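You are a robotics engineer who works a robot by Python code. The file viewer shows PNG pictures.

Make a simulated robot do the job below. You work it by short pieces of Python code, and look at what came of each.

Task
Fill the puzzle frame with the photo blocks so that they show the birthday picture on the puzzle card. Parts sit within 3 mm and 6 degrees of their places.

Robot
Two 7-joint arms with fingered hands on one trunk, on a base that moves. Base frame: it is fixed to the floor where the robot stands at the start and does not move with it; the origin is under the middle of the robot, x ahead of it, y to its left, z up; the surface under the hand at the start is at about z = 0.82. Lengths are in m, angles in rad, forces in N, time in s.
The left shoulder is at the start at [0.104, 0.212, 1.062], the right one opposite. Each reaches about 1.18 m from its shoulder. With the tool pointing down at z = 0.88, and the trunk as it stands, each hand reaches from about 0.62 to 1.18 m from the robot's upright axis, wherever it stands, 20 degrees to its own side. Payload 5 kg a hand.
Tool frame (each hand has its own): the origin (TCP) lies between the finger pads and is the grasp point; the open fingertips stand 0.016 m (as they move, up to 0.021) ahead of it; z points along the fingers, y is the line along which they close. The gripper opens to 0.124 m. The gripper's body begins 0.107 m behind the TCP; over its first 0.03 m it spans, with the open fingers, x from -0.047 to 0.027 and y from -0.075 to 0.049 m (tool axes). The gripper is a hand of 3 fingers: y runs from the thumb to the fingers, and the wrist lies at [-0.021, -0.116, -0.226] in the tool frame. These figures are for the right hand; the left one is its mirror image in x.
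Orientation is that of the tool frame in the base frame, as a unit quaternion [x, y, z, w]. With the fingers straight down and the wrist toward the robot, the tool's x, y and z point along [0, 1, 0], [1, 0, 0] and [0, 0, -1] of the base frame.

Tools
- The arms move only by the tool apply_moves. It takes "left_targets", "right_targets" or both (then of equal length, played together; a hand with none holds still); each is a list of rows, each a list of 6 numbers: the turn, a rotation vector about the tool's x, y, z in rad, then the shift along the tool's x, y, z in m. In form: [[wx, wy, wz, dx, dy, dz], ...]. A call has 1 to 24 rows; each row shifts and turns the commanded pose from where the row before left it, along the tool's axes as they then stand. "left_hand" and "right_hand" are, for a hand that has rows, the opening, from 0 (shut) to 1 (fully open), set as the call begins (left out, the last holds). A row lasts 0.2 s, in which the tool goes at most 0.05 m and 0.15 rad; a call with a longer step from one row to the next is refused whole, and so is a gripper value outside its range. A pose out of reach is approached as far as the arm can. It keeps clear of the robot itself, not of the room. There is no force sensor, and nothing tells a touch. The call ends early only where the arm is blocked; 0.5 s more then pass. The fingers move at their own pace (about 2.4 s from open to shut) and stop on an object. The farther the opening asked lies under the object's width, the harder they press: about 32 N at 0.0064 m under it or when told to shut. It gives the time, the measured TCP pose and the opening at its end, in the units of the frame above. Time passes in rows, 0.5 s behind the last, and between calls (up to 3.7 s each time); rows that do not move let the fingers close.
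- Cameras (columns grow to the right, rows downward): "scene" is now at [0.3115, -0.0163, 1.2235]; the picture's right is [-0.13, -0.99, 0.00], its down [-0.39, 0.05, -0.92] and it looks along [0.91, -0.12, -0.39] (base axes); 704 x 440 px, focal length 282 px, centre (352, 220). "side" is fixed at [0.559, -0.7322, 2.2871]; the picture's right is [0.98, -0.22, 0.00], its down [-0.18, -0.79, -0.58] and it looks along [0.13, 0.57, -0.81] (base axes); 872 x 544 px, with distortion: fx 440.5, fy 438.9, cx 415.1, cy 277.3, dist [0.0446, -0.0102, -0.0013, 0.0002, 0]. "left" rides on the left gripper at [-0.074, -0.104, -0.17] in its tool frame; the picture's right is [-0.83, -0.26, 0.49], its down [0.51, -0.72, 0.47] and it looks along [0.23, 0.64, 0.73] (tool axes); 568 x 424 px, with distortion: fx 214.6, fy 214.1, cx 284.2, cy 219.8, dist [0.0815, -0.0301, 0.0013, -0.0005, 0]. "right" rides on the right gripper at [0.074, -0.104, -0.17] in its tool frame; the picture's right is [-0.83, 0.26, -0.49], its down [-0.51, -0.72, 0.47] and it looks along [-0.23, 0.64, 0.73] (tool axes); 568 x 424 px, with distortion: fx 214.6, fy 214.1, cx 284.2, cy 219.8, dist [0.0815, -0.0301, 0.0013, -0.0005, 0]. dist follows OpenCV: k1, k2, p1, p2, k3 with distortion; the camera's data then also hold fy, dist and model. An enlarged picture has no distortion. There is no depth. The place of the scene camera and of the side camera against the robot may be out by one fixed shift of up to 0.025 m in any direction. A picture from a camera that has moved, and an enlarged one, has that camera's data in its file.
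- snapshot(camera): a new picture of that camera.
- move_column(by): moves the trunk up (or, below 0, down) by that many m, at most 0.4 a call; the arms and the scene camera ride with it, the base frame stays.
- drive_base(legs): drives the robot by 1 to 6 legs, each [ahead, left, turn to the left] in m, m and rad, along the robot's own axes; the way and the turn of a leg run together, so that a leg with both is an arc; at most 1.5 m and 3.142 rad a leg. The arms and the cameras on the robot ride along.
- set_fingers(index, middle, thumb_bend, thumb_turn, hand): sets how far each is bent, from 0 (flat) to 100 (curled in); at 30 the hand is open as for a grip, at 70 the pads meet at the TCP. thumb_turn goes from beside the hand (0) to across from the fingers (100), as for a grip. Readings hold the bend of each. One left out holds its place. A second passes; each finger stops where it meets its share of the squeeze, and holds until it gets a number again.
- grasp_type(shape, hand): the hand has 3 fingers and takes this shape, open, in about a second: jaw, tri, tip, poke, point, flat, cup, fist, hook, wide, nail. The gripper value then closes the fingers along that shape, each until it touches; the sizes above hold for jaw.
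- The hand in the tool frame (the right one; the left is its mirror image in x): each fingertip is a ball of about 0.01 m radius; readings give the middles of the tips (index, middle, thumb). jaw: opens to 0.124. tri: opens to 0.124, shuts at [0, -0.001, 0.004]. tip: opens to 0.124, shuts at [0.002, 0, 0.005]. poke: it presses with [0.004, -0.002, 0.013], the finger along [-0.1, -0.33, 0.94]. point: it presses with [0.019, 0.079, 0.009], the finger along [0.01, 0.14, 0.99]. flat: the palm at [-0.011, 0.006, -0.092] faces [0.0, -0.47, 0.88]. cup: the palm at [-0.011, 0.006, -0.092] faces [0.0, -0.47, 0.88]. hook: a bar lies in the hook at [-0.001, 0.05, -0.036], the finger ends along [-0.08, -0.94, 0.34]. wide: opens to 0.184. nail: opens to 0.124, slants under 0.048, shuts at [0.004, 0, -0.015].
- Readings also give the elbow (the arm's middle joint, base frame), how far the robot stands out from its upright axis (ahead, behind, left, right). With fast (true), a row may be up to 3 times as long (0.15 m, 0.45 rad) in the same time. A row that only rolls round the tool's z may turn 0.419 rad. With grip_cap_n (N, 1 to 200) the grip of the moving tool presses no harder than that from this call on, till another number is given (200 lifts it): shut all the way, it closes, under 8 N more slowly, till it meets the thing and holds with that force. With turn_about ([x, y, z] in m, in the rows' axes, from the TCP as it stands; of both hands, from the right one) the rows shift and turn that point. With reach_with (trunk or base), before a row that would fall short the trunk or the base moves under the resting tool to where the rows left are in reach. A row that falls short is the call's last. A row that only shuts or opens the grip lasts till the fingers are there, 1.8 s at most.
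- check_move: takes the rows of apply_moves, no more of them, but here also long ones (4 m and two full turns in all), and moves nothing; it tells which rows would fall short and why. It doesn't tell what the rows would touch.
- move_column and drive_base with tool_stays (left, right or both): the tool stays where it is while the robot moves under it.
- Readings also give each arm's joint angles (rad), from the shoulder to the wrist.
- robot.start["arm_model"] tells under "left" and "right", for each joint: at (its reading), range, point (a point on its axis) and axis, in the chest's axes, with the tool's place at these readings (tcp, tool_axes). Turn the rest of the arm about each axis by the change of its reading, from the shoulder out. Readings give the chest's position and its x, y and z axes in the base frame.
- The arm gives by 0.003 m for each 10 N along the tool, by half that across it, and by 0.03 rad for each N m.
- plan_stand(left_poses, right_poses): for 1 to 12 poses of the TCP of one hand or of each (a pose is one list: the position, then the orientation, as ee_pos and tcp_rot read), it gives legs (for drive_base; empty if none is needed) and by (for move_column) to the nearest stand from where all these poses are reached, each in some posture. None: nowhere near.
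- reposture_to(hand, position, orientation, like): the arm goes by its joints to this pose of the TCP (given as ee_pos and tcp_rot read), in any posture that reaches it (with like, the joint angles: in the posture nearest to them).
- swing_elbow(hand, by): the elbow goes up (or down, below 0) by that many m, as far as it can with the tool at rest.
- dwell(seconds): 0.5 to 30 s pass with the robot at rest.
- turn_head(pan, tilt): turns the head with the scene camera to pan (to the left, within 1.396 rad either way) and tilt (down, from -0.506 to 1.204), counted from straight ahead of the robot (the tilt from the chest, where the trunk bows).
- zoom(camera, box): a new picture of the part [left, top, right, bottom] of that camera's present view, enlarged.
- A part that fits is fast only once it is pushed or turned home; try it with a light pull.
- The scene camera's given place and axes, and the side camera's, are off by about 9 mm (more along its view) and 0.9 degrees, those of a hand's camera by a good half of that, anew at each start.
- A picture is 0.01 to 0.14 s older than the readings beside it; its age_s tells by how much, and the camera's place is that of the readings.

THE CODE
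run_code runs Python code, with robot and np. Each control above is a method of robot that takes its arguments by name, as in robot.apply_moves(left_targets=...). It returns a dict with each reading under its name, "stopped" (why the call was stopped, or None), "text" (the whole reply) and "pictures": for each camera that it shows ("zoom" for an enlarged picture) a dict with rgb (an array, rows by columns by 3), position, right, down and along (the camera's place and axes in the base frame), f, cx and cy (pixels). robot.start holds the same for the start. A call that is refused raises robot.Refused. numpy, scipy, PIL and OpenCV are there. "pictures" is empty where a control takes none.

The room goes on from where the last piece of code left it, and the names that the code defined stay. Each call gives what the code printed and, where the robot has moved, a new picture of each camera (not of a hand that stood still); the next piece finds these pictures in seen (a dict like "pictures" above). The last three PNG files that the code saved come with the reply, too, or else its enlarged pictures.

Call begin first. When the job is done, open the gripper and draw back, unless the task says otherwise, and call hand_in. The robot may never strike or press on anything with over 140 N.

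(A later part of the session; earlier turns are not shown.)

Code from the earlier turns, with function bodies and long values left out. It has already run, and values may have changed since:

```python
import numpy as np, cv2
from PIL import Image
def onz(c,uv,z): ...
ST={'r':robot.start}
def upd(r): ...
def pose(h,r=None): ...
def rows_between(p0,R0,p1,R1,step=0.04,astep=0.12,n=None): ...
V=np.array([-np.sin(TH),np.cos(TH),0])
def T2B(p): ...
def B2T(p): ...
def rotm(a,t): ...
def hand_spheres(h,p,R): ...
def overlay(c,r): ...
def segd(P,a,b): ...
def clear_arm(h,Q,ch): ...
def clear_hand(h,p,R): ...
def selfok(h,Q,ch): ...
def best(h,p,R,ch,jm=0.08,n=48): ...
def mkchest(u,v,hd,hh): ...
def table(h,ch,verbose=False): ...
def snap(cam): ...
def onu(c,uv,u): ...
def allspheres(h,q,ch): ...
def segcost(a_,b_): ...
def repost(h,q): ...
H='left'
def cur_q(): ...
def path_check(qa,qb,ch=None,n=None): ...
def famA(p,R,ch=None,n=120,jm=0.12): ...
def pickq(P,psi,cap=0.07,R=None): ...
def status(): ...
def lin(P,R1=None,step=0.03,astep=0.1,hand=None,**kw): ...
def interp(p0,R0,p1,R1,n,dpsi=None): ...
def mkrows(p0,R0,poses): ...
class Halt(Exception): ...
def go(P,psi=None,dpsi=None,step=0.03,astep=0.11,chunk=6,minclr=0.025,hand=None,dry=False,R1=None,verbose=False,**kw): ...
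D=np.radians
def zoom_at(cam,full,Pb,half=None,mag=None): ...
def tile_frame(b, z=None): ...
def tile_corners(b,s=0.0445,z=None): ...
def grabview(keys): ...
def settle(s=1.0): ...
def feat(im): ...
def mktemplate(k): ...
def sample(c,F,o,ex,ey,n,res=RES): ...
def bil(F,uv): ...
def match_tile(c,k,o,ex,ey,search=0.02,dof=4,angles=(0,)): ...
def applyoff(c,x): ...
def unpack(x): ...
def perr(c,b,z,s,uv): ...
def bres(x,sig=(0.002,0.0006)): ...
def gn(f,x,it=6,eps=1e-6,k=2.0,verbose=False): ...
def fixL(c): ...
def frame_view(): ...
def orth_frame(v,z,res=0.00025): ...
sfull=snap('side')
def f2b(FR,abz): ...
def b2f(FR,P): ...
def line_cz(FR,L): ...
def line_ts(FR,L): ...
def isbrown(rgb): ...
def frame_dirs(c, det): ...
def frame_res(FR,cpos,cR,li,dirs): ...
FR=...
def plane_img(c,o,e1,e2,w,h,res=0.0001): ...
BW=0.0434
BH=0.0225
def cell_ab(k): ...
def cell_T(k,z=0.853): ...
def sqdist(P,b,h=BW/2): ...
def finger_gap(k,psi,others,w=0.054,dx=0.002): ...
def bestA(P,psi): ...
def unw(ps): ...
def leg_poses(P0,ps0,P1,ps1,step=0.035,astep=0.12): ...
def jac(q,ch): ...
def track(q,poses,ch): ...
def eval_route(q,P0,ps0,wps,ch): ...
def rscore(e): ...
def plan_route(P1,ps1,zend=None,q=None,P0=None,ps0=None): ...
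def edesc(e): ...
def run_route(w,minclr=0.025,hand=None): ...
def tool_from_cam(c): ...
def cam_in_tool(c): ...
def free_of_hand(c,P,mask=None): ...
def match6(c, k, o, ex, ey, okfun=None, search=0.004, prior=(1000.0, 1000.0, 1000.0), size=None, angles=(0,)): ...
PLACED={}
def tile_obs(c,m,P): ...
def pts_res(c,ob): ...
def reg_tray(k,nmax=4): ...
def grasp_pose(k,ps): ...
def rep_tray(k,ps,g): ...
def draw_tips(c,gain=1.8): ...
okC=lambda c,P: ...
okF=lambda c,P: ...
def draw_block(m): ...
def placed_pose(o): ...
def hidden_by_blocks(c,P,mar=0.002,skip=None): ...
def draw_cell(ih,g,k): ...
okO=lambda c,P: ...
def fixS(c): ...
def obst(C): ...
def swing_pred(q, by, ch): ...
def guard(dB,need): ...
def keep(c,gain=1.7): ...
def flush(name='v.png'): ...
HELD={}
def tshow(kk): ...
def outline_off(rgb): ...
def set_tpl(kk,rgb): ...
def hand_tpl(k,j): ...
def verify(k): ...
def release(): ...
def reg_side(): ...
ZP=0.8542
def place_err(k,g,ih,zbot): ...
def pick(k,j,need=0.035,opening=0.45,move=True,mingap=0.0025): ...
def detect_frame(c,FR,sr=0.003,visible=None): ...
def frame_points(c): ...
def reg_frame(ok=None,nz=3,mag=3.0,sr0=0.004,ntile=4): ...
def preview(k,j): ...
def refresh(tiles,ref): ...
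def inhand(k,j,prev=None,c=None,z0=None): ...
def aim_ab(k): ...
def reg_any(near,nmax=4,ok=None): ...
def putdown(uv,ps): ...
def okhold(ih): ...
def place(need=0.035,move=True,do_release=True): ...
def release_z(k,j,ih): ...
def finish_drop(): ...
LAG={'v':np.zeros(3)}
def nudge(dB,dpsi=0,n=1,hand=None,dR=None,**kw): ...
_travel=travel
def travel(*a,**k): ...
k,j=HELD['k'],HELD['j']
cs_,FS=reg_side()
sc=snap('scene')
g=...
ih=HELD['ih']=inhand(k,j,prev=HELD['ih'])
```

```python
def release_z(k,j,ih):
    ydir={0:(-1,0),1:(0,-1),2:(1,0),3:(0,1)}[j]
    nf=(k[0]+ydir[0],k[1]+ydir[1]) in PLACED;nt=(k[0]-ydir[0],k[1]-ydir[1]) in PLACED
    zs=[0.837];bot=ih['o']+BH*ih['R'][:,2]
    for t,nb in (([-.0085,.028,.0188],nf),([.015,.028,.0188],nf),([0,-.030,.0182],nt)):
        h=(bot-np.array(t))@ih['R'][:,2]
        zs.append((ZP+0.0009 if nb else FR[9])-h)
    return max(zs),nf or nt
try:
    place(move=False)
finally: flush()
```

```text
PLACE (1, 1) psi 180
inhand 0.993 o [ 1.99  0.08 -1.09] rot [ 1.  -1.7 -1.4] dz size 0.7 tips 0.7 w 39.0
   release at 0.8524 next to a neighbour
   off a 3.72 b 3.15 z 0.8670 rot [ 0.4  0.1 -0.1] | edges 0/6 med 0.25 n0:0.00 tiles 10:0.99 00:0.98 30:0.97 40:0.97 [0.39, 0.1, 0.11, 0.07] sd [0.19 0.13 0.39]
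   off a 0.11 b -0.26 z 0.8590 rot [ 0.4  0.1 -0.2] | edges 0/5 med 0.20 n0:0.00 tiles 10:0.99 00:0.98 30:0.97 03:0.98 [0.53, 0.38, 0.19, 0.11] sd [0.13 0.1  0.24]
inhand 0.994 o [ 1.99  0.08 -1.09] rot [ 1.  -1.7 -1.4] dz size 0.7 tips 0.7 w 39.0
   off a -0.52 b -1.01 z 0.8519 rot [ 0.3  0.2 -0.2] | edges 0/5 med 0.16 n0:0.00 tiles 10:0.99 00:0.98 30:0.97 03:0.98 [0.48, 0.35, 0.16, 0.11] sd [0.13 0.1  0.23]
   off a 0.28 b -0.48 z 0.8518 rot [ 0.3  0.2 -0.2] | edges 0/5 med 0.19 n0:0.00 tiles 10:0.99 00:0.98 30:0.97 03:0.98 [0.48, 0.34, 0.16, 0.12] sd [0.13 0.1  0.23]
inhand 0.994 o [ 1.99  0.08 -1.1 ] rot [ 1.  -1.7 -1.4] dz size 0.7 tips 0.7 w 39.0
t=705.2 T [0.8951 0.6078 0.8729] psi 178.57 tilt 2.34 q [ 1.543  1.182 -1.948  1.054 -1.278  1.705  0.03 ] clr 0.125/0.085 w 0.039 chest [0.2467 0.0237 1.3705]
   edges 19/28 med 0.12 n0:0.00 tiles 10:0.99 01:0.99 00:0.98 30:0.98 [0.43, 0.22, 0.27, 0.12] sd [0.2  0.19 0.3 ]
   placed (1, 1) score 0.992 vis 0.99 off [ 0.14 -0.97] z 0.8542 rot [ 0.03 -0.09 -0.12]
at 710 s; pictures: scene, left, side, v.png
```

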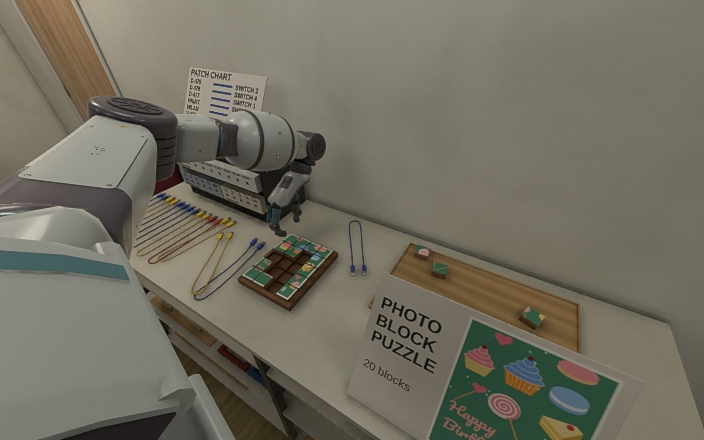

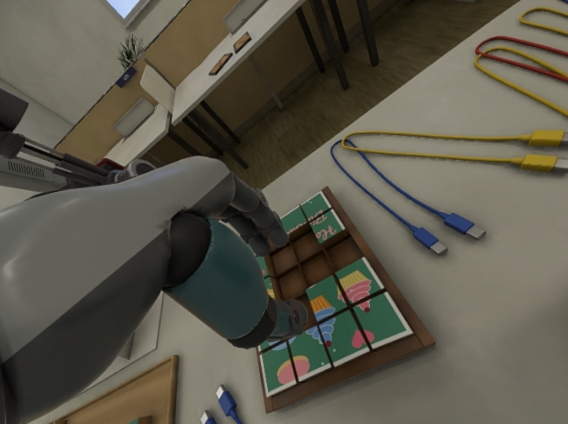

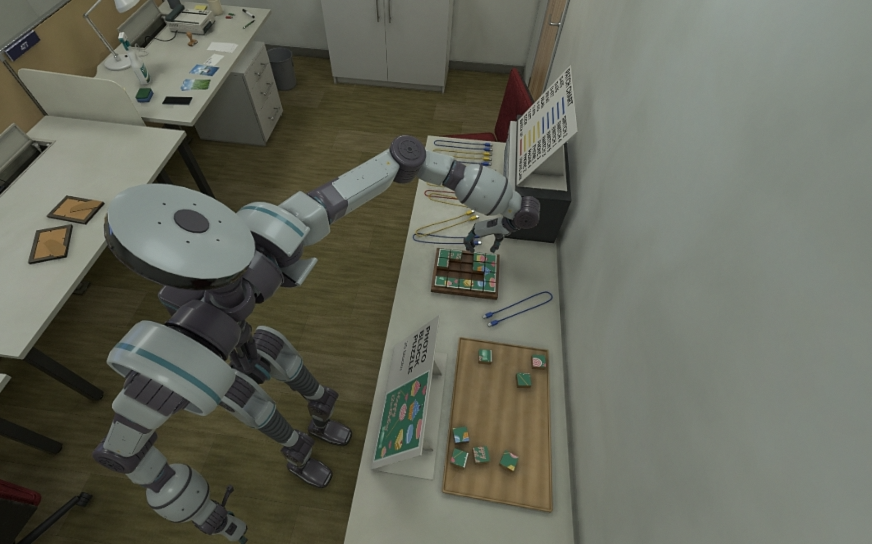

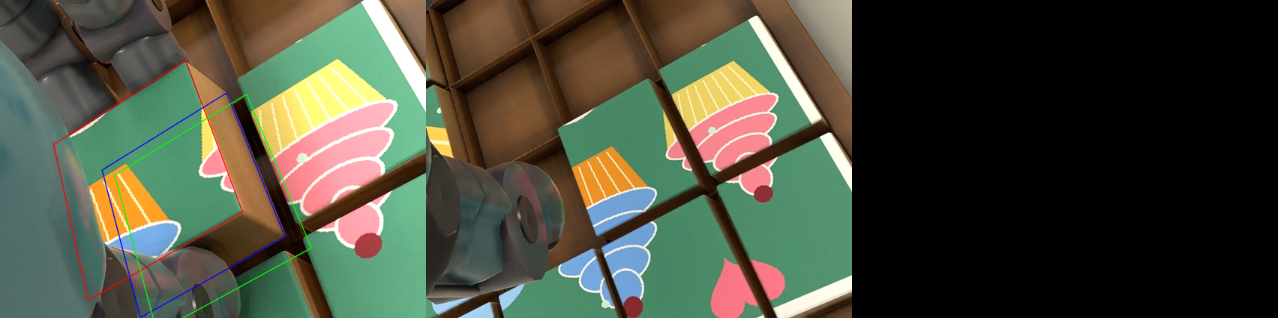

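```python
def update_placed(apply=True):
    global FR
    cs_,FS=reg_side();out={}
    for o in sorted(PLACED):
        a,b,yaw,z=PLACED[o];T=B2T(f2b(FS,[a,b,z])[0]);bb_=np.array([T[0],T[1],yaw+FS[2]])
        m=match6(cs_,o,*tile_frame(bb_,z),search=0.003,prior=(.05,.05,.05))
        if m['score']<0.94: out[o]='hidden(%.2f)'%m['score'];continue
        F=b2f(FS,onz(cs_,m['uv'][:1],ZP))[0];up=-B2T(m['R'][:,1]);yw=np.arctan2(up[1],up[0])-FS[2]
        out[o]='%s/%s'%(((F[:2]-cell_ab(o))*1e3).round(1),((F[:2]-PLACED[o][:2])*1e3).round(1))
        if apply and abs(F[:2]-PLACED[o][:2]).max()>0.0004: PLACED[o][:2]=0.25*PLACED[o][:2]+0.75*F[:2];PLACED[o][2]=yw
    if apply: FR=FS
    print(out);return cs_
try:
    pick((4,2),0);update_placed();place()
    pick((3,1),1);place()
finally: flush()
```

```text
PICK (4, 2) psi 183 gaps [(81, (3, 2)), (114, (2, 1)), (228, (1, 2))]
route swing 0 arm 0.085 hand 0.092 jm 0.18 dq 0.11 q6 1.57 q4 1.24 n 16 qend [ 1.54  0.78 -1.89  1.24 -1.12  1.57  0.67] [((0.9, 0.4, 0.95), 181), ((0.94, 0.22, 0.95), 183), ((0.94, 0.22, 0.9), 183)]
42:0.99 rms 0.04 true-read [ 0.  -1.5  1.3] to go [  0.5   0.  -45.6] rot [ 0.12  0.19 -0.1 ] tgt [0.0025 0.0139]
42:0.99 rms 0.05 true-read [-0.1 -2.4  1.9] to go [  0.4   0.  -21.6] rot [ 0.22  0.32 -0.09] tgt [0.0046 0.0154]
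42:0.99 rms 0.05 true-read [-0.3 -2.7  2.1] to go [0.7 0.8 0.2] rot [ 0.11  0.22 -0.11] tgt [0.0011 0.0091]
t=718.4 T [0.938  0.221  0.8482] psi -177.06 tilt 0.23 q [ 1.534  0.791 -1.881  1.241 -1.129  1.573  0.675] clr 0.087/0.092 w 0.0557 chest [0.2472 0.0231 1.3713]
inhand 0.986 o [ 1.65 -1.45 -1.55] rot [0.5 0.1 0.6] dz size 0.0 tips 0.8 w 39.3
inhand 0.988 o [ 1.68 -1.49 -1.51] rot [ 0.7 -0.5  0.5] dz size 0.1 tips 1.0 w 39.3
side: frame shift [ 0.   -0.5   0.07] n 95 med 0.12
{(0, 0): 'hidden(0.23)', (0, 1): 'hidden(0.21)', (0, 2): 'hidden(0.04)', (0, 3): 'hidden(-0.02)', (1, 0): 'hidden(-0.55)', (1, 1): 'hidden(-0.07)', (1, 3): 'hidden(0.85)', (2, 3): '[-0.4  0.8]/[-0.1  0.4]', (3, 0): 'hidden(0.91)', (3, 3): '[ 0.2 -0.5]/[0.  0.5]', (4, 0): 'hidden(0.93)', (4, 1): 'hidden(0.92)', (4, 3): '[-0.   0.7]/[-0.   0.5]'}
PLACE (4, 2) psi -0
route swing 0 arm 0.078 hand 0.088 jm 0.20 dq 0.18 q6 0.44 q4 1.34 n 34 qend [ 1.72  1.91 -2.23  2.01 -2.56  0.44 -2.15] [((0.94, 0.22, 0.95), 183), ((0.83, 0.48, 0.95), 91), ((0.75, 0.56, 0.95), 0), ((0.75, 0.56, 0.9), 0)]
inhand 0.984 o [ 1.16 -1.45 -1.27] rot [ 0.1 -0.1  0.2] dz size 0.7 tips 1.7 w 38.7
   release at 0.8401 deep
   off a -1.26 b -1.79 z 0.8736 rot [ 0.2 -0.2 -0.1] | edges 11/6 med 0.07 n10:0.03 tiles 43:0.97 33:0.99 23:0.99 13:0.99 [0.03, 0.04, 0.17, 0.02] sd [0.25 0.15 0.45]
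   off a -0.19 b 0.93 z 0.8577 rot [ 0.2 -0.2 -0.1] | edges 11/14 med 0.08 n10:0.03 tiles 43:0.97 33:0.99 23:0.99 13:0.99 [0.09, 0.08, 0.17, 0.07] sd [0.24 0.12 0.42]
inhand 0.986 o [ 1.14 -1.46 -1.29] rot [ 0.1 -0.1  0.1] dz size 0.6 tips 1.7 w 38.7
   off a -0.31 b 0.44 z 0.8443 rot [ 0.3 -0.2 -0.2] | edges 11/14 med 0.08 n10:-0.04 tiles 43:0.98 33:0.99 23:0.99 13:0.98 [0.07, 0.11, 0.15, 0.07] sd [0.25 0.11 0.4 ]
inhand 0.985 o [ 0.99 -1.33 -1.3 ] rot [ 0.9  0.2 -0.4] dz size 0.4 tips 1.8 w 39.8
   off a -0.71 b -0.31 z 0.8408 rot [-0.  -1.  -0.7] | edges 11/14 med 0.09 n11:-0.04 tiles 43:0.98 33:0.99 23:0.99 13:0.99 [0.05, 0.07, 0.16, 0.02] sd [0.25 0.1  0.39]
t=737.9 T [0.7531 0.5558 0.8616] psi 0.08 tilt 0.16 q [ 1.665  1.913 -2.176  2.021 -2.56   0.436 -2.138] clr 0.155/0.237 w 0.0398 chest [0.2489 0.022  1.3687]
   edges 50/24 med 0.07 n20:-0.11 tiles 43:0.96 33:0.99 23:0.99 13:0.99 [0.13, 0.14, 0.09, 0.04] sd [0.22 0.22 0.36]
   placed (4, 2) score 0.986 vis 0.87 off [0.61 0.16] z 0.8550 rot [ 0.38  0.45 -0.19]
PICK (3, 1) psi 105 gaps [(6, (1, 2)), (28, (2, 0)), (37, (2, 2))]
route swing -0.06 arm 0.062 hand 0.094 jm 0.17 dq 0.20 q6 0.76 q4 1.08 n 35 qend [ 1.63  0.11 -2.06  1.08 -1.5   1.71 -0.08] [((0.9, 0.4, 0.95), 105), ((0.94, -0.11, 0.95), 105), ((0.94, -0.11, 0.9), 105)]
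  after swing arm 0.060 hand 0.094 jm 0.19 dq 0.20 q6 0.74 q4 1.08 n 35 qend [ 1.62  0.12 -2.04  1.08 -1.52  1.72 -0.08]
31:0.99 22:1.00 32:0.98 21:0.98 rms 0.18 true-read [0.7 1.8 0.5] to go [ -2.4  -3.2 -46.3] rot [-0.2  -0.04 -0.34] tgt [ 0.0824 -0.0186]
31:0.99 22:1.00 32:0.97 rms 0.12 true-read [0.1 1.7 0.8] to go [ -0.8   0.9 -21.1] rot [0.41 0.04 0.25] tgt [0.0239 0.115 ]
31:0.99 22:1.00 32:0.97 rms 0.13 true-read [0.3 2.2 2.4] to go [-0.1  0.4  0.5] rot [0.45 0.18 0.24] tgt [0.0147 0.0997]
t=760.1 T [ 0.9413 -0.1143  0.8477] psi 104.41 tilt 0.26 q [ 1.621  0.115 -2.042  1.082 -1.518  1.716 -0.079] clr 0.059/0.118 w 0.0554 chest [0.2492 0.0216 1.3672]
inhand 0.989 o [ 2.27 -1.67 -1.85] rot [-0.7  0.3  1.7] dz size 0.0 tips 0.5 w 39.7
inhand 0.989 o [ 2.27 -1.67 -1.86] rot [-0.7  0.2  1.6] dz size -0.0 tips 0.5 w 39.7
PLACE (3, 1) psi 90
route swing -0.03 arm 0.090 hand 0.094 jm 0.10 dq 0.09 q6 1.41 q4 1.19 n 28 qend [ 1.78  1.57 -2.23  1.88 -2.31  1.41 -0.73] [((0.94, -0.11, 0.95), 104), ((0.9, 0.4, 0.95), 104), ((0.8, 0.61, 0.95), 90), ((0.8, 0.61, 0.9), 90)]
  after swing arm 0.090 hand 0.093 jm 0.13 dq 0.09 q6 1.41 q4 1.19 n 28 qend [ 1.84  1.57 -2.3   1.88 -2.31  1.41 -0.73]
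inhand 0.990 o [ 1.62 -1.53 -1.92] rot [-0.   1.1  0.1] dz size 0.1 tips 0.1 w 38.5
   release at 0.8536 next to a neighbour
   off a 0.00 b -0.25 z 0.8762 rot [-0.1 -0.7 -0.4] | edges 55/47 med 0.04 n0:0.00 tiles 11:0.98 10:0.99 23:0.99 13:0.99 [0.21, 0.65, 0.08, 0.06] sd [0.09 0.11 0.13]
   off a -0.72 b 0.35 z 0.8570 rot [ 0.1 -0.1  0.1] | edges 58/29 med 0.04 n0:0.00 tiles 11:0.98 10:0.98 13:0.99 23:0.99 [0.2, 0.59, 0.07, 0.11] sd [0.07 0.1  0.12]
inhand 0.992 o [ 1.9  -1.53 -1.55] rot [-0.5  1.1  0.7] dz size 0.4 tips 1.7 w 37.7
   off a -0.83 b 0.37 z 0.8524 rot [-0.4 -0.2  0.7] | edges 56/26 med 0.05 n0:0.00 tiles 11:0.98 10:0.98 13:0.99 23:0.99 [0.18, 0.59, 0.08, 0.1] sd [0.07 0.1  0.12]
   off a -0.88 b 0.46 z 0.8532 rot [-0.4 -0.1  0.2] | edges 51/26 med 0.06 n0:0.00 tiles 11:0.98 10:0.98 13:0.99 01:0.99 [0.18, 0.58, 0.17, 0.27] sd [0.07 0.13 0.12]
inhand 0.992 o [ 2.13 -1.41 -1.61] rot [-0.2  1.1  1.1] dz size 0.3 tips 1.5 w 37.9
   off a -0.21 b 1.00 z 0.8542 rot [-0.1 -0.2  0.6] | edges 51/26 med 0.06 n0:0.00 tiles 11:0.98 10:0.98 13:0.99 01:0.99 [0.19, 0.61, 0.14, 0.31] sd [0.07 0.13 0.12]
   off a 0.49 b -0.15 z 0.8540 rot [0.3 0.1 0.1] | edges 49/27 med 0.05 n0:0.00 tiles 11:0.98 10:0.98 13:0.99 01:0.99 [0.19, 0.6, 0.17, 0.3] sd [0.07 0.12 0.12]
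inhand 0.991 o [ 2.12 -1.41 -1.61] rot [-0.2  1.1  1.1] dz size 0.3 tips 1.5 w 37.9
t=781.6 T [0.8026 0.6079 0.8754] psi 90.67 tilt 1.24 q [ 1.789  1.606 -2.192  1.911 -2.309  1.433 -0.74 ] clr 0.171/0.200 w 0.0379 chest [0.2498 0.0208 1.3665]
   edges 57/62 med 0.05 n0:0.00 tiles 30:0.97 11:0.98 10:0.99 23:0.99 [0.08, 0.16, 0.5, 0.08] sd [0.16 0.2  0.15]
   placed (3, 1) score 0.971 vis 0.87 off [-3.06  1.42] z 0.8607 rot [ -0.23 -16.57  -0.51]
Traceback (most recent call last):
  File "code74", line 16, in <module>
    pick((3,1),1);place()
                  ~~~~~^^
  File "code69", line 34, in place
    if do_release: release()
                   ~~~~~~~^^
  File "code51", line 32, in release
    if abs(vv['F'][2]-ZP)>0.003 or abs(vv['w'][:2]).max()>2.0 or abs(vv['F'][:2]-cell_ab(k)).max()>0.0016:raise Halt('block not seated')
                                                                                                          ^^^^^^^^^^^^^^^^^^^^^^^^^^^^^^
Halt: block not seated
at 786 s; pictures: scene, left, side, v.png
```

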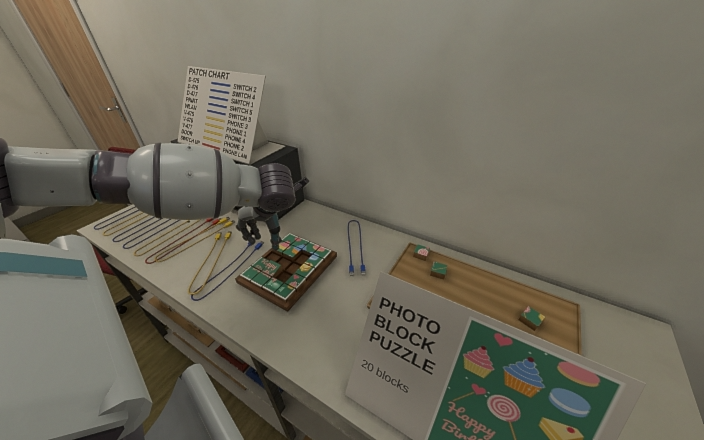

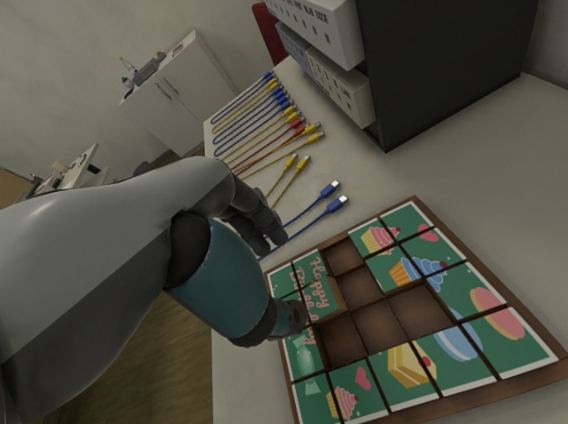

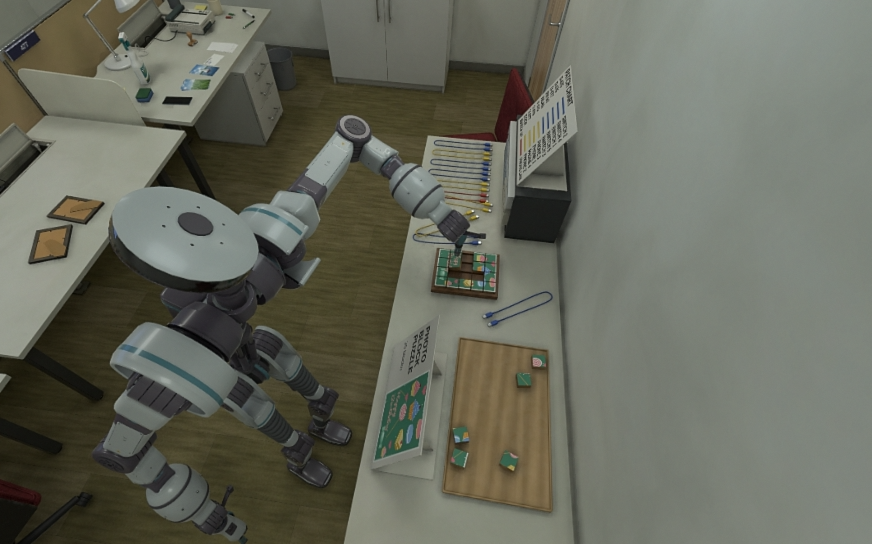

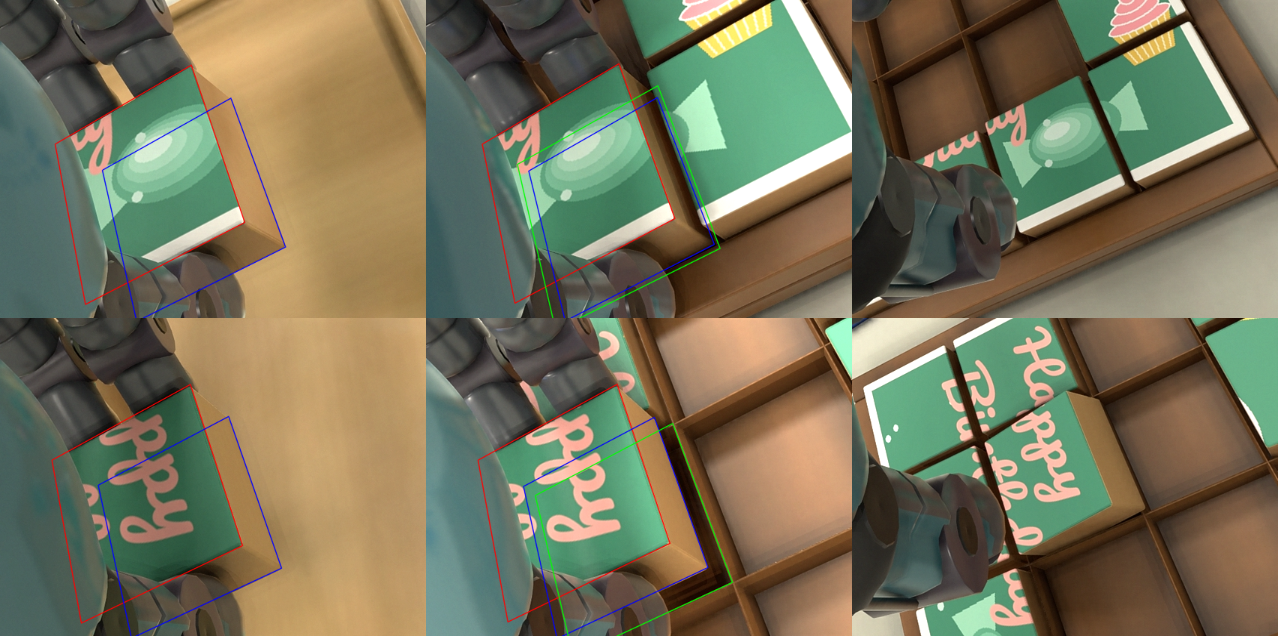

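```python
k=(3,1);PLACED.pop(k,None)
b=np.r_[cell_T(k)[:2],FR[2]]
def ok_not(k,ok,h=0.870):
    def f(c,P):
        old=dict(PLACED);PLACED.clear();PLACED[k]=np.array([*cell_ab(k)+[.002,0],0,h]);hid=hidden_by_blocks(c,P,mar=0.005);PLACED.clear();PLACED.update(old);return ok(c,P)&~hid
    return f
g=reg_frame(ok=ok_not(k,okO));c=applyoff(fixL(zoom_at('left',g['c'],tile_corners(b,0.075,.86))),g['x'])
o_,ex,ey=tile_frame(b,0.8607);Rt_=rotm(V,D(-16.5))
m=match6(c,k,o_,Rt_@ex,Rt_@ey,okfun=okO,search=0.005,prior=(3,3,3));TB=m
def tb_report(m):
    top=b2f(FR,m['o'])[0]-np.r_[cell_ab(k),0];up=-m['R'][:,1];dn=m['R'][:,2]
    e=[b2f(FR,m['o']+BH*dn+s*BW/2*up)[0]-np.r_[cell_ab(k),0] for s in(-1,1)]
    print('%.3f top'%m['score'],top,'low edge',e[0],'high edge',e[1],'tilt %.1f'%np.degrees(np.arcsin(up[2])))
tb_report(m)
P=cell_T(k,0.90)+[-0.026,-0.004,0]
travel(P,0.0,0.86,0.04,hand=1.0);settle(1.0);status();print(ST['r']['left_fingertips'])
cs_,FS=reg_side();m2=match6(cs_,k,m['o'],m['R'][:,0],m['R'][:,1],search=0.003,prior=(.05,.1,.1));tb_report(m2)
Image.fromarray(np.clip(cs_['rgb']*1.7,0,255).astype(np.uint8)).save('v.png')
```

```text
0.970 top [-0.0013 -0.0007  0.8607] low edge [-0.0156 -0.0006  0.8329] high edge [ 0.0259 -0.0009  0.8453] tilt 16.7
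route swing 0 arm 0.154 hand 0.195 jm 0.37 dq 0.20 q6 0.35 q4 1.91 n 18 qend [ 1.63  1.89 -2.12  1.91 -2.38  0.35 -2.31] [((0.77, 0.6, 0.95), 0), ((0.77, 0.6, 0.9), 0)]
t=793.0 T [0.7734 0.6031 0.9003] psi 0.24 tilt 0.11 q [ 1.541  1.937 -1.981  1.957 -2.255  0.394 -2.412] clr 0.196/0.224 w 0.1171 chest [0.2494 0.021  1.3669]
[[-0.0086, 0.0699, 0.0043], [0.0151, 0.0706, 0.0059], [0.0003, -0.0715, 0.0023]]
side: frame shift [ 0.05 -0.04 -0.02] n 92 med 0.11
0.854 top [-0.0014 -0.0009  0.8606] low edge [-0.0157 -0.0007  0.8328] high edge [ 0.0259 -0.0013  0.8454] tilt 16.8
at 794 s; pictures: scene, left, side, v.png
```

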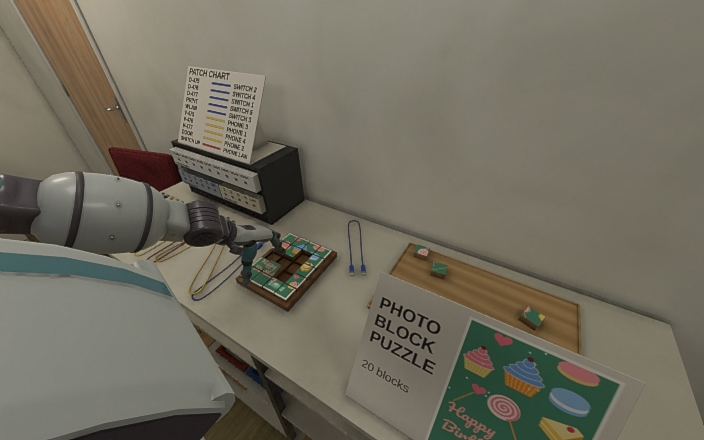

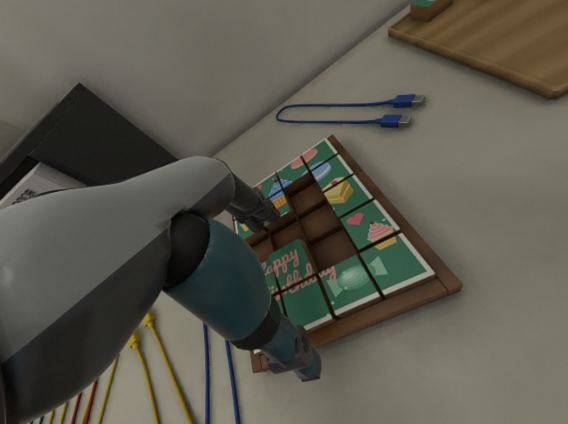

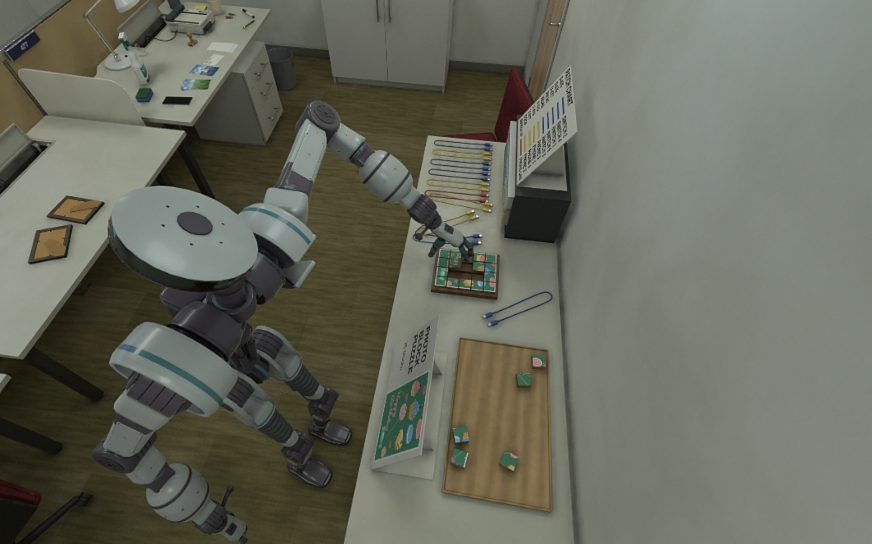

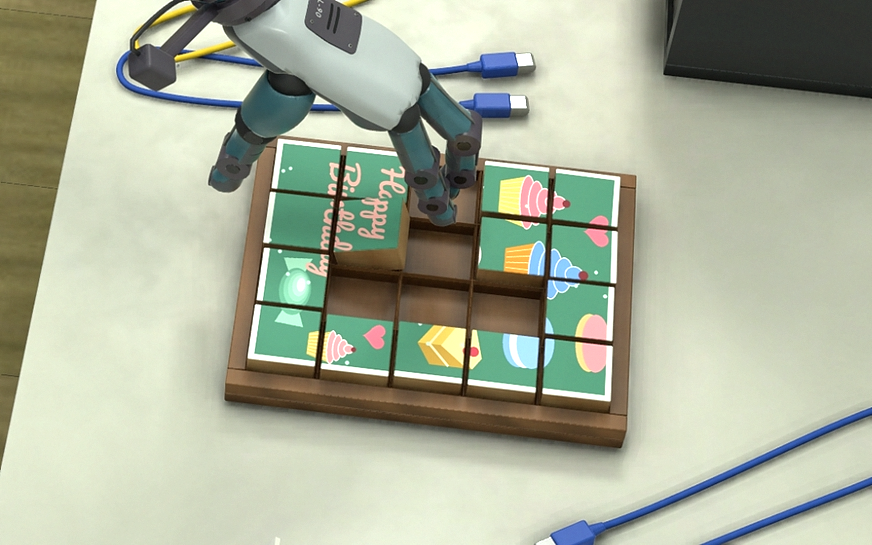

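```python
okT=ok_not(k,okO)
def tipA(g):
    t=np.array(ST['r']['left_fingertips']);F=b2f(FR,g['p']+t@g['R'].T);F[:,:2]-=cell_ab(k);return F
def side_block(m):
    c=fixS(zoom_at('side',fixS(sfull),T2B([[0.847,0.582,0.845]]),mag=6))
    m2=match6(c,k,m['o'],m['R'][:,0],m['R'][:,1],search=0.003,prior=(.05,.3,.3));tb_report(m2);return m2,c
g=reg_frame(ok=okT);print(g['txt'],tipA(g))
nudge(T2B([0.042-tipA(g)[:2,0].mean(),0,0.8635-g['p'][2]]),n=4);settle(.5)
g=reg_frame(ok=okT);print(g['txt'],g['p'][2],tipA(g));m2,c=side_block(m2);a0=b2f(FR,m2['o'])[0][0]
for i in range(8):
    moved=a0-b2f(FR,m2['o'])[0][0]
    if moved>0.0028 or m2['score']<0.7:break
    nudge(T2B([-0.003 if (i<2 and moved<0.0003) else -0.0015,0,0]),n=2);settle(.5)
    g=reg_frame(ok=okT);print('tips a',tipA(g)[:2,0]*1e3,'z %.4f'%g['p'][2]);m2,c=side_block(m2)
    if tipA(g)[:2,0].mean()<0.027:break
Image.fromarray(np.clip(c['rgb']*1.7,0,255).astype(np.uint8)).save('v.png')
```

```text
edges 25/41 med 0.05 n12:0.02 tiles 42:0.98 43:0.97 33:0.99 23:0.98 [0.07, 0.12, 0.16, 0.1] sd [0.16 0.12 0.3 ] [[ 0.0442 -0.0112  0.8966]
 [ 0.0448  0.0125  0.895 ]
 [-0.0972 -0.0032  0.8985]]
edges 31/38 med 0.10 n19:0.14 tiles 42:0.98 43:0.97 33:0.99 23:0.98 [0.09, 0.16, 0.18, 0.09] sd [0.15 0.07 0.28] 0.8637126202188559 [[ 0.0422 -0.011   0.8594]
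 [ 0.0428  0.0127  0.8579]
 [-0.0993 -0.0029  0.8614]]
0.816 top [-0.0014 -0.0009  0.8606] low edge [-0.0155 -0.0007  0.8327] high edge [ 0.026  -0.0013  0.8455] tilt 17.2
tips a [38.6874 39.2446] z 0.8636
0.766 top [-0.0014 -0.0009  0.8606] low edge [-0.0154 -0.0006  0.8327] high edge [ 0.026  -0.0013  0.8456] tilt 17.3
tips a [35.6221 36.1823] z 0.8645
0.731 top [-0.0013 -0.0009  0.8607] low edge [-0.0153 -0.0005  0.8327] high edge [ 0.0261 -0.0013  0.8457] tilt 17.4
tips a [33.8168 34.3843] z 0.8634
0.703 top [-0.0014 -0.0009  0.8606] low edge [-0.0152 -0.0004  0.8326] high edge [ 0.0261 -0.0014  0.8459] tilt 17.8
tips a [32.9488 33.5146] z 0.8635
0.690 top [-0.0014 -0.0009  0.8606] low edge [-0.015  -0.0003  0.8325] high edge [ 0.0262 -0.0014  0.846 ] tilt 18.2
at 834 s; pictures: scene, left, side, v.png
```

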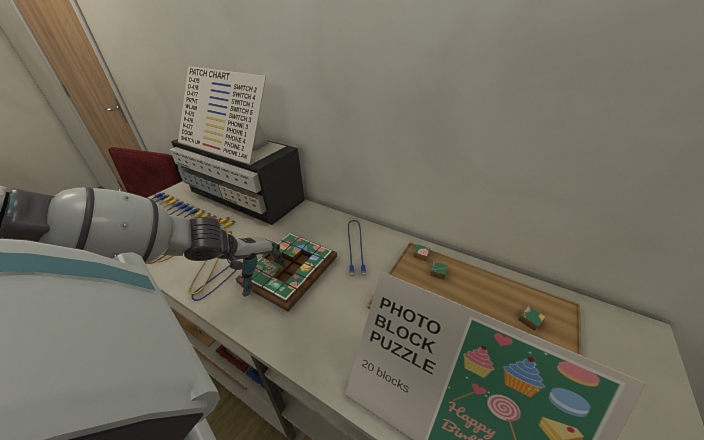

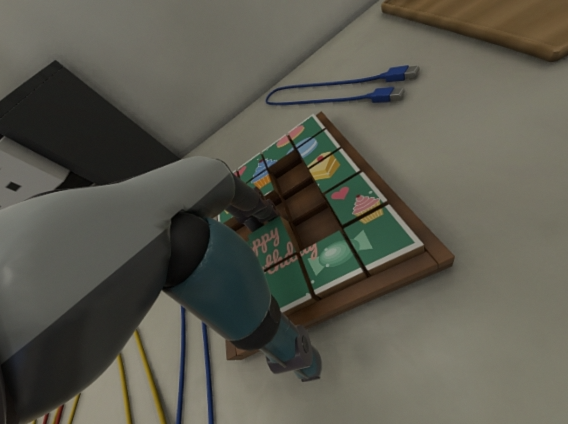

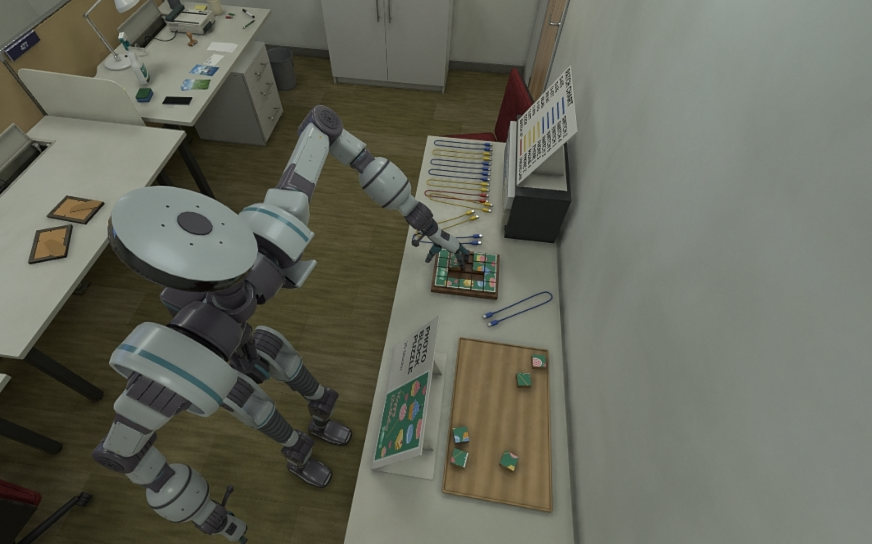

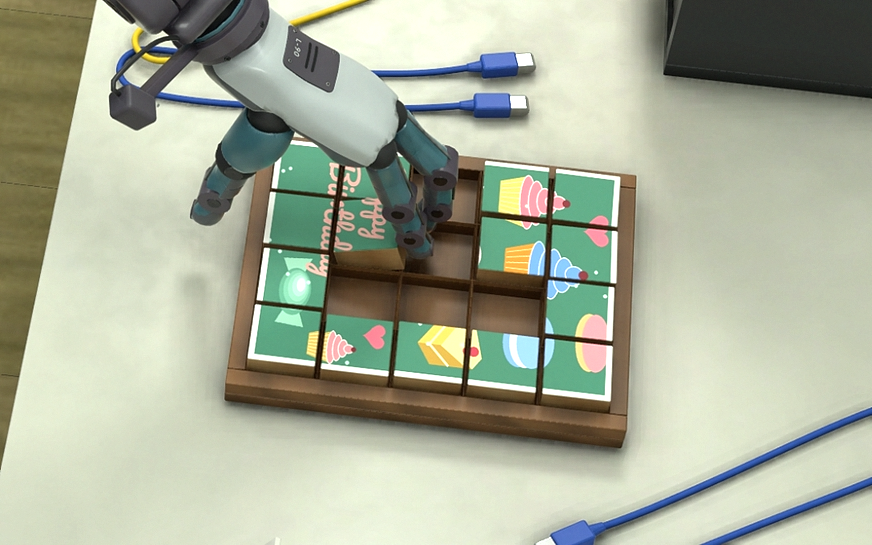

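```python
def side_block2():
    c=fixS(zoom_at('side',fixS(sfull),T2B([[0.847,0.582,0.845]]),mag=6))
    okf=lambda c_,P:(b2f(FR,P)[:,0]-cell_ab(k)[0])<0.006
    m2=match6(c,k,TB['o'],TB['R'][:,0],TB['R'][:,1],okfun=okf,search=0.006,prior=(.01,.01,.01));tb_report(m2);return m2,c
m2,c=side_block2();a0=b2f(FR,m2['o'])[0][0]
for i in range(6):
    nudge(T2B([-0.0015,0,0]),n=2);settle(.5)
    g=reg_frame(ok=okT);print('tips a',tipA(g)[:2,0]*1e3,'z %.4f'%g['p'][2]);m2,c=side_block2();keep(c['rgb'][120:330,260:540].repeat(2,0).repeat(2,1))
    moved=a0-b2f(FR,m2['o'])[0][0]
    if abs(moved)>0.0027 or m2['score']<0.75 or tipA(g)[:2,0].mean()<0.026:break
flush()
```

```text
0.847 top [-0.0013 -0.001   0.8607] low edge [-0.0156 -0.0008  0.8329] high edge [ 0.026  -0.0013  0.8454] tilt 16.7
tips a [31.6158 32.1795] z 0.8632
0.844 top [-0.0019 -0.0008  0.8605] low edge [-0.0162 -0.0004  0.8327] high edge [ 0.0254 -0.0015  0.8452] tilt 16.7
tips a [30.2292 30.7953] z 0.8633
0.832 top [-0.0031 -0.0003  0.8601] low edge [-0.0174  0.0006  0.8324] high edge [ 0.0241 -0.0013  0.8448] tilt 16.7
tips a [28.469  29.0271] z 0.8632
0.743 top [-0.0007 -0.0033  0.8609] low edge [-0.015  -0.0018  0.8331] high edge [ 0.0265 -0.0048  0.8455] tilt 16.6
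at 852 s; pictures: scene, left, side, v.png
```

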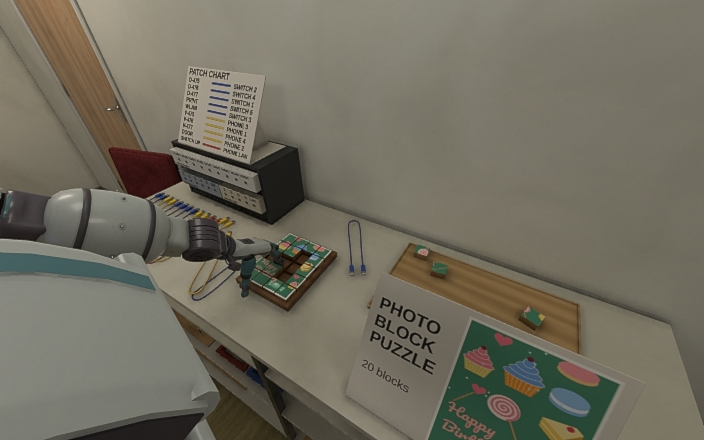

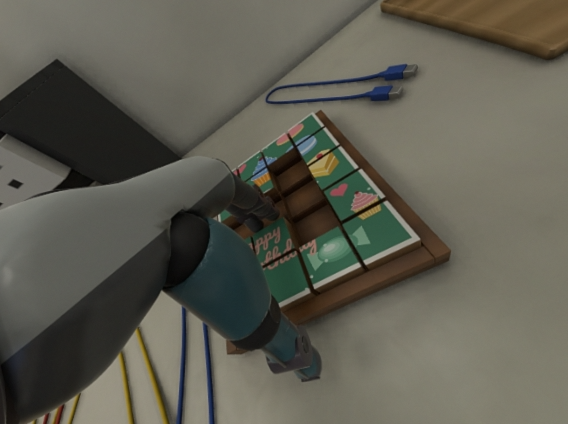

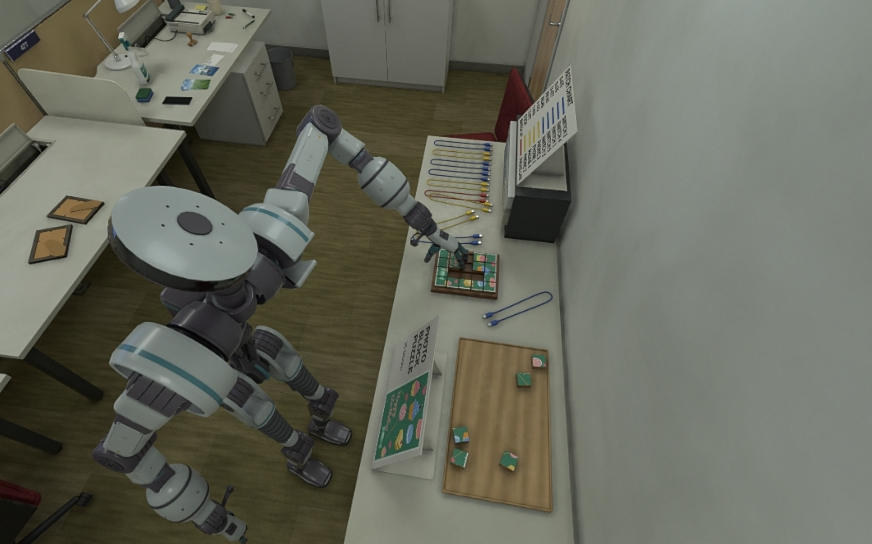

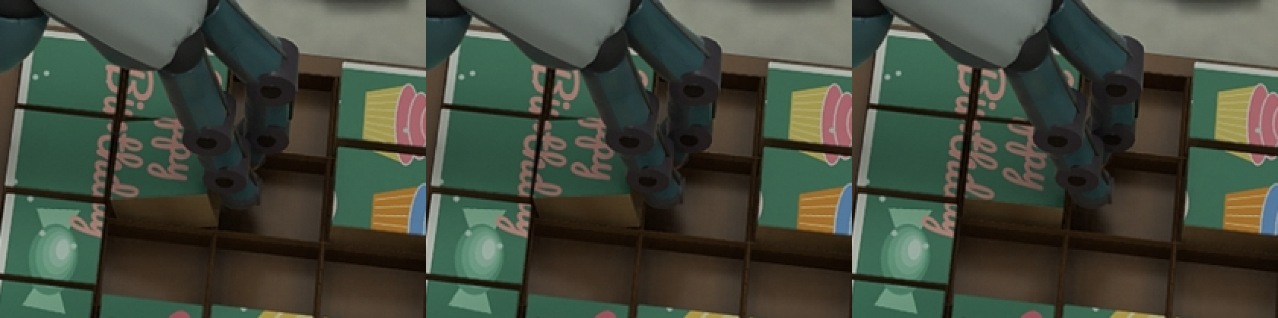

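```python
nudge(T2B([0.010,0,0.002]),n=2);nudge([0,0,0.03],n=2)
go(cell_T(k,0.955),0.0,hand=0.45);settle(1.0);LAG['v']=np.zeros(3)
vv,c=verify(k);keep(c)
PLACED[k]=np.array([*vv['F'][:2],np.radians(vv['w'][2]),ZP])
c=update_placed();keep(c);flush()
for k_,j_ in (((2,0),3),((2,0),0),((2,1),1),((2,1),0),((2,2),0),((2,2),1),((1,2),2),((1,2),3),((3,2),1),((3,2),0)):preview(k_,j_)
```

```text
edges 19/63 med 0.05 n0:0.00 tiles 41:0.97 42:0.98 33:0.99 23:0.98 [0.06, 0.05, 0.17, 0.07] sd [0.19 0.18 0.17]
   placed (3, 1) score 0.987 vis 0.90 off [-0.26  0.52] z 0.8551 rot [0.53 0.46 0.01]
side: frame shift [ 0.05 -0.04 -0.02] n 97 med 0.12
{(0, 0): '[-0.2  0.4]/[0.1 1. ]', (0, 1): '[-0.   0.1]/[0.3 0.4]', (0, 2): '[-0.9  0.8]/[-0.2  0.3]', (0, 3): '[-0.3  0.4]/[-0.3  0.2]', (1, 0): '[-0.4  1.1]/[-0.   1.4]', (1, 1): '[ 0.3 -0.4]/[0.2 0.5]', (1, 3): '[-0.1  0.7]/[0.2 0.4]', (2, 3): '[-0.4  0.8]/[-0.2  0.4]', (3, 0): 'hidden(0.90)', (3, 1): 'hidden(0.88)', (3, 3): '[ 0.2 -0.5]/[-0.   0.2]', (4, 0): 'hidden(0.93)', (4, 1): 'hidden(0.92)', (4, 2): 'hidden(0.92)', (4, 3): '[-0.   0.7]/[-0.   0.2]'}
PREVIEW (2, 0) 168>270 [(19, (1, 2)), (73, (2, 2)), (282, (3, 2))]
route swing -0.03 arm 0.050 hand 0.031 jm 0.15 dq 0.15 q6 0.59 q4 1.10 n 52 qend [ 1.49  0.25 -1.75  1.1  -1.2   1.64  0.87] [((0.9, 0.4, 0.95), 0), ((0.9, 0.4, 0.95), 168), ((0.87, -0.13, 0.95), 168), ((0.87, -0.13, 0.9), 168)]
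   place arm 0.048 hand 0.033 jm 0.29 dq 0.08 q6 1.03 q4 1.11 n 31 qend [ 1.29  1.48 -1.75  1.11 -0.61  1.22  1.05]
PREVIEW (2, 0) 258>0 [(0, (1, 2)), (110, (2, 2)), (264, (3, 2))]
route swing -0.03 arm 0.030 hand 0.026 jm 0.15 dq 0.15 q6 0.59 q4 1.42 n 65 qend [ 1.51  0.6  -1.83  1.56 -1.29  0.65  2.32] [((0.9, 0.4, 0.95), 0), ((0.9, 0.4, 0.95), 258), ((0.87, -0.13, 0.95), 258), ((0.87, -0.13, 0.9), 258)]
   place arm 0.054 hand 0.029 jm 0.14 dq 0.15 q6 0.31 q4 1.42 n 68 qend [ 1.69  1.77 -2.14  1.68 -1.97  0.31 -2.68]
PREVIEW (2, 1) 3>90 [(40, (3, 2)), (306, (2, 2)), (310, (1, 2))]
route swing 0 arm 0.106 hand 0.018 jm 0.39 dq 0.12 q6 0.52 q4 1.44 n 21 qend [ 1.53  0.93 -1.85  1.44 -2.37  0.78 -1.84] [((0.83, 0.48, 0.95), 0), ((0.83, 0.48, 0.95), 3), ((1.12, 0.22, 0.95), 3), ((1.12, 0.22, 0.9), 3)]
   place arm 0.090 hand 0.018 jm 0.39 dq 0.10 q6 0.87 q4 1.53 n 25 qend [ 1.53  1.5  -1.94  1.78 -2.27  1.41 -0.77]
PREVIEW (2, 1) 273>0 [(17, (3, 2)), (282, (2, 2)), (303, (1, 2))]
route swing 0 arm 0.013 hand 0.028 jm 0.16 dq 0.17 q6 0.52 q4 0.83 n 60 qend [ 1.46  0.77 -1.71  0.83 -0.78  1.03  1.6 ] [((0.83, 0.48, 0.95), 0), ((0.83, 0.48, 0.95), 273), ((1.12, 0.22, 0.95), 273), ((1.12, 0.22, 0.9), 273)]
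   place arm 0.013 hand 0.028 jm 0.16 dq 0.17 q6 0.33 q4 0.96 n 62 qend [ 1.54  1.75 -2.02  1.77 -2.27  0.33 -2.33]
PREVIEW (2, 2) -21>0 [(77, (2, 0)), (81, (1, 2)), (226, (3, 2))]
route swing -0.06 arm 0.054 hand 0.077 jm 0.38 dq 0.10 q6 0.64 q4 1.51 n 27 qend [ 1.67  0.48 -2.06  1.51 -2.4   0.78 -1.7 ] [((0.97, 0.33, 0.95), 0), ((1.02, -0.12, 0.95), -21), ((1.02, -0.12, 0.9), -21)]
   place arm 0.067 hand 0.065 jm 0.16 dq 0.16 q6 0.49 q4 1.60 n 31 qend [ 2.03  1.79 -2.41  1.86 -2.35  0.49 -2.33]
PREVIEW (2, 2) 69>90 [(106, (2, 0)), (113, (1, 2)), (191, (3, 2))]
route swing -0.06 arm 0.058 hand 0.084 jm 0.17 dq 0.19 q6 0.67 q4 1.07 n 42 qend [ 1.58  0.16 -1.94  1.07 -1.97  1.64 -0.65] [((0.8, 0.61, 1.03), 0), ((0.8, 0.61, 1.03), 69), ((1.02, -0.12, 1.03), 69), ((1.02, -0.12, 0.9), 69)]
   place arm 0.086 hand 0.124 jm 0.26 dq 0.08 q6 1.44 q4 1.18 n 27 qend [ 1.74  1.44 -2.18  1.84 -2.24  1.44 -0.67]
PREVIEW (1, 2) 105>180 [(2, (2, 0)), (103, (2, 2)), (218, (3, 2))]
route swing -0.06 arm 0.034 hand 0.031 jm 0.21 dq 0.17 q6 0.65 q4 1.41 n 40 qend [ 1.65  0.27 -2.05  1.41 -1.53  1.7   0.12] [((0.83, 0.48, 0.95), 0), ((0.83, 0.48, 0.95), 105), ((0.87, -0.06, 0.95), 105), ((0.87, -0.06, 0.9), 105)]
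   place arm 0.055 hand 0.054 jm 0.21 dq 0.06 q6 1.61 q4 1.18 n 25 qend [ 1.67  1.16 -2.11  1.18 -1.21  1.61  0.18]
PREVIEW (1, 2) 195>270 [(15, (2, 0)), (98, (2, 2)), (212, (3, 2))]
route swing -0.03 arm 0.054 hand 0.031 jm 0.15 dq 0.15 q6 0.59 q4 1.29 n 54 qend [ 1.48  0.49 -1.74  1.29 -1.1   1.4   1.21] [((0.9, 0.4, 0.95), 0), ((0.9, 0.4, 0.95), 195), ((0.87, -0.06, 0.95), 195), ((0.87, -0.06, 0.9), 195)]
   place arm 0.067 hand 0.033 jm 0.54 dq 0.08 q6 1.02 q4 1.22 n 25 qend [ 1.36  1.41 -1.74  1.22 -0.69  1.12  1.23]
PREVIEW (3, 2) 5>90 [(29, (2, 1)), (217, (1, 2)), (220, (2, 2))]
route swing -0.06 arm 0.068 hand 0.069 jm 0.35 dq 0.17 q6 0.67 q4 1.59 n 21 qend [ 1.72  0.82 -2.14  1.59 -2.44  0.85 -1.48] [((0.8, 0.61, 0.96), 5), ((1.07, 0.14, 0.95), 5), ((1.07, 0.14, 0.9), 5)]
   place arm 0.075 hand 0.069 jm 0.25 dq 0.10 q6 0.87 q4 1.68 n 26 qend [ 1.85  1.51 -2.32  1.95 -2.29  1.46 -0.63]
PREVIEW (3, 2) 275>0 [(29, (2, 1)), (193, (2, 2)), (214, (1, 2))]
route swing -0.06 arm 0.067 hand 0.081 jm 0.18 dq 0.21 q6 0.68 q4 1.14 n 61 qend [ 1.7   0.77 -2.18  1.14 -0.49  0.71  1.65] [((0.8, 0.61, 0.96), 275), ((1.07, 0.14, 0.95), 275), ((1.07, 0.14, 0.9), 275)]
   place arm 0.067 hand 0.081 jm 0.05 dq 0.18 q6 0.53 q4 1.25 n 61 qend [ 2.05  1.92 -2.4   1.94 -2.37  0.53 -2.4 ]
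at 856 s; pictures: scene, left, side, v.png
```

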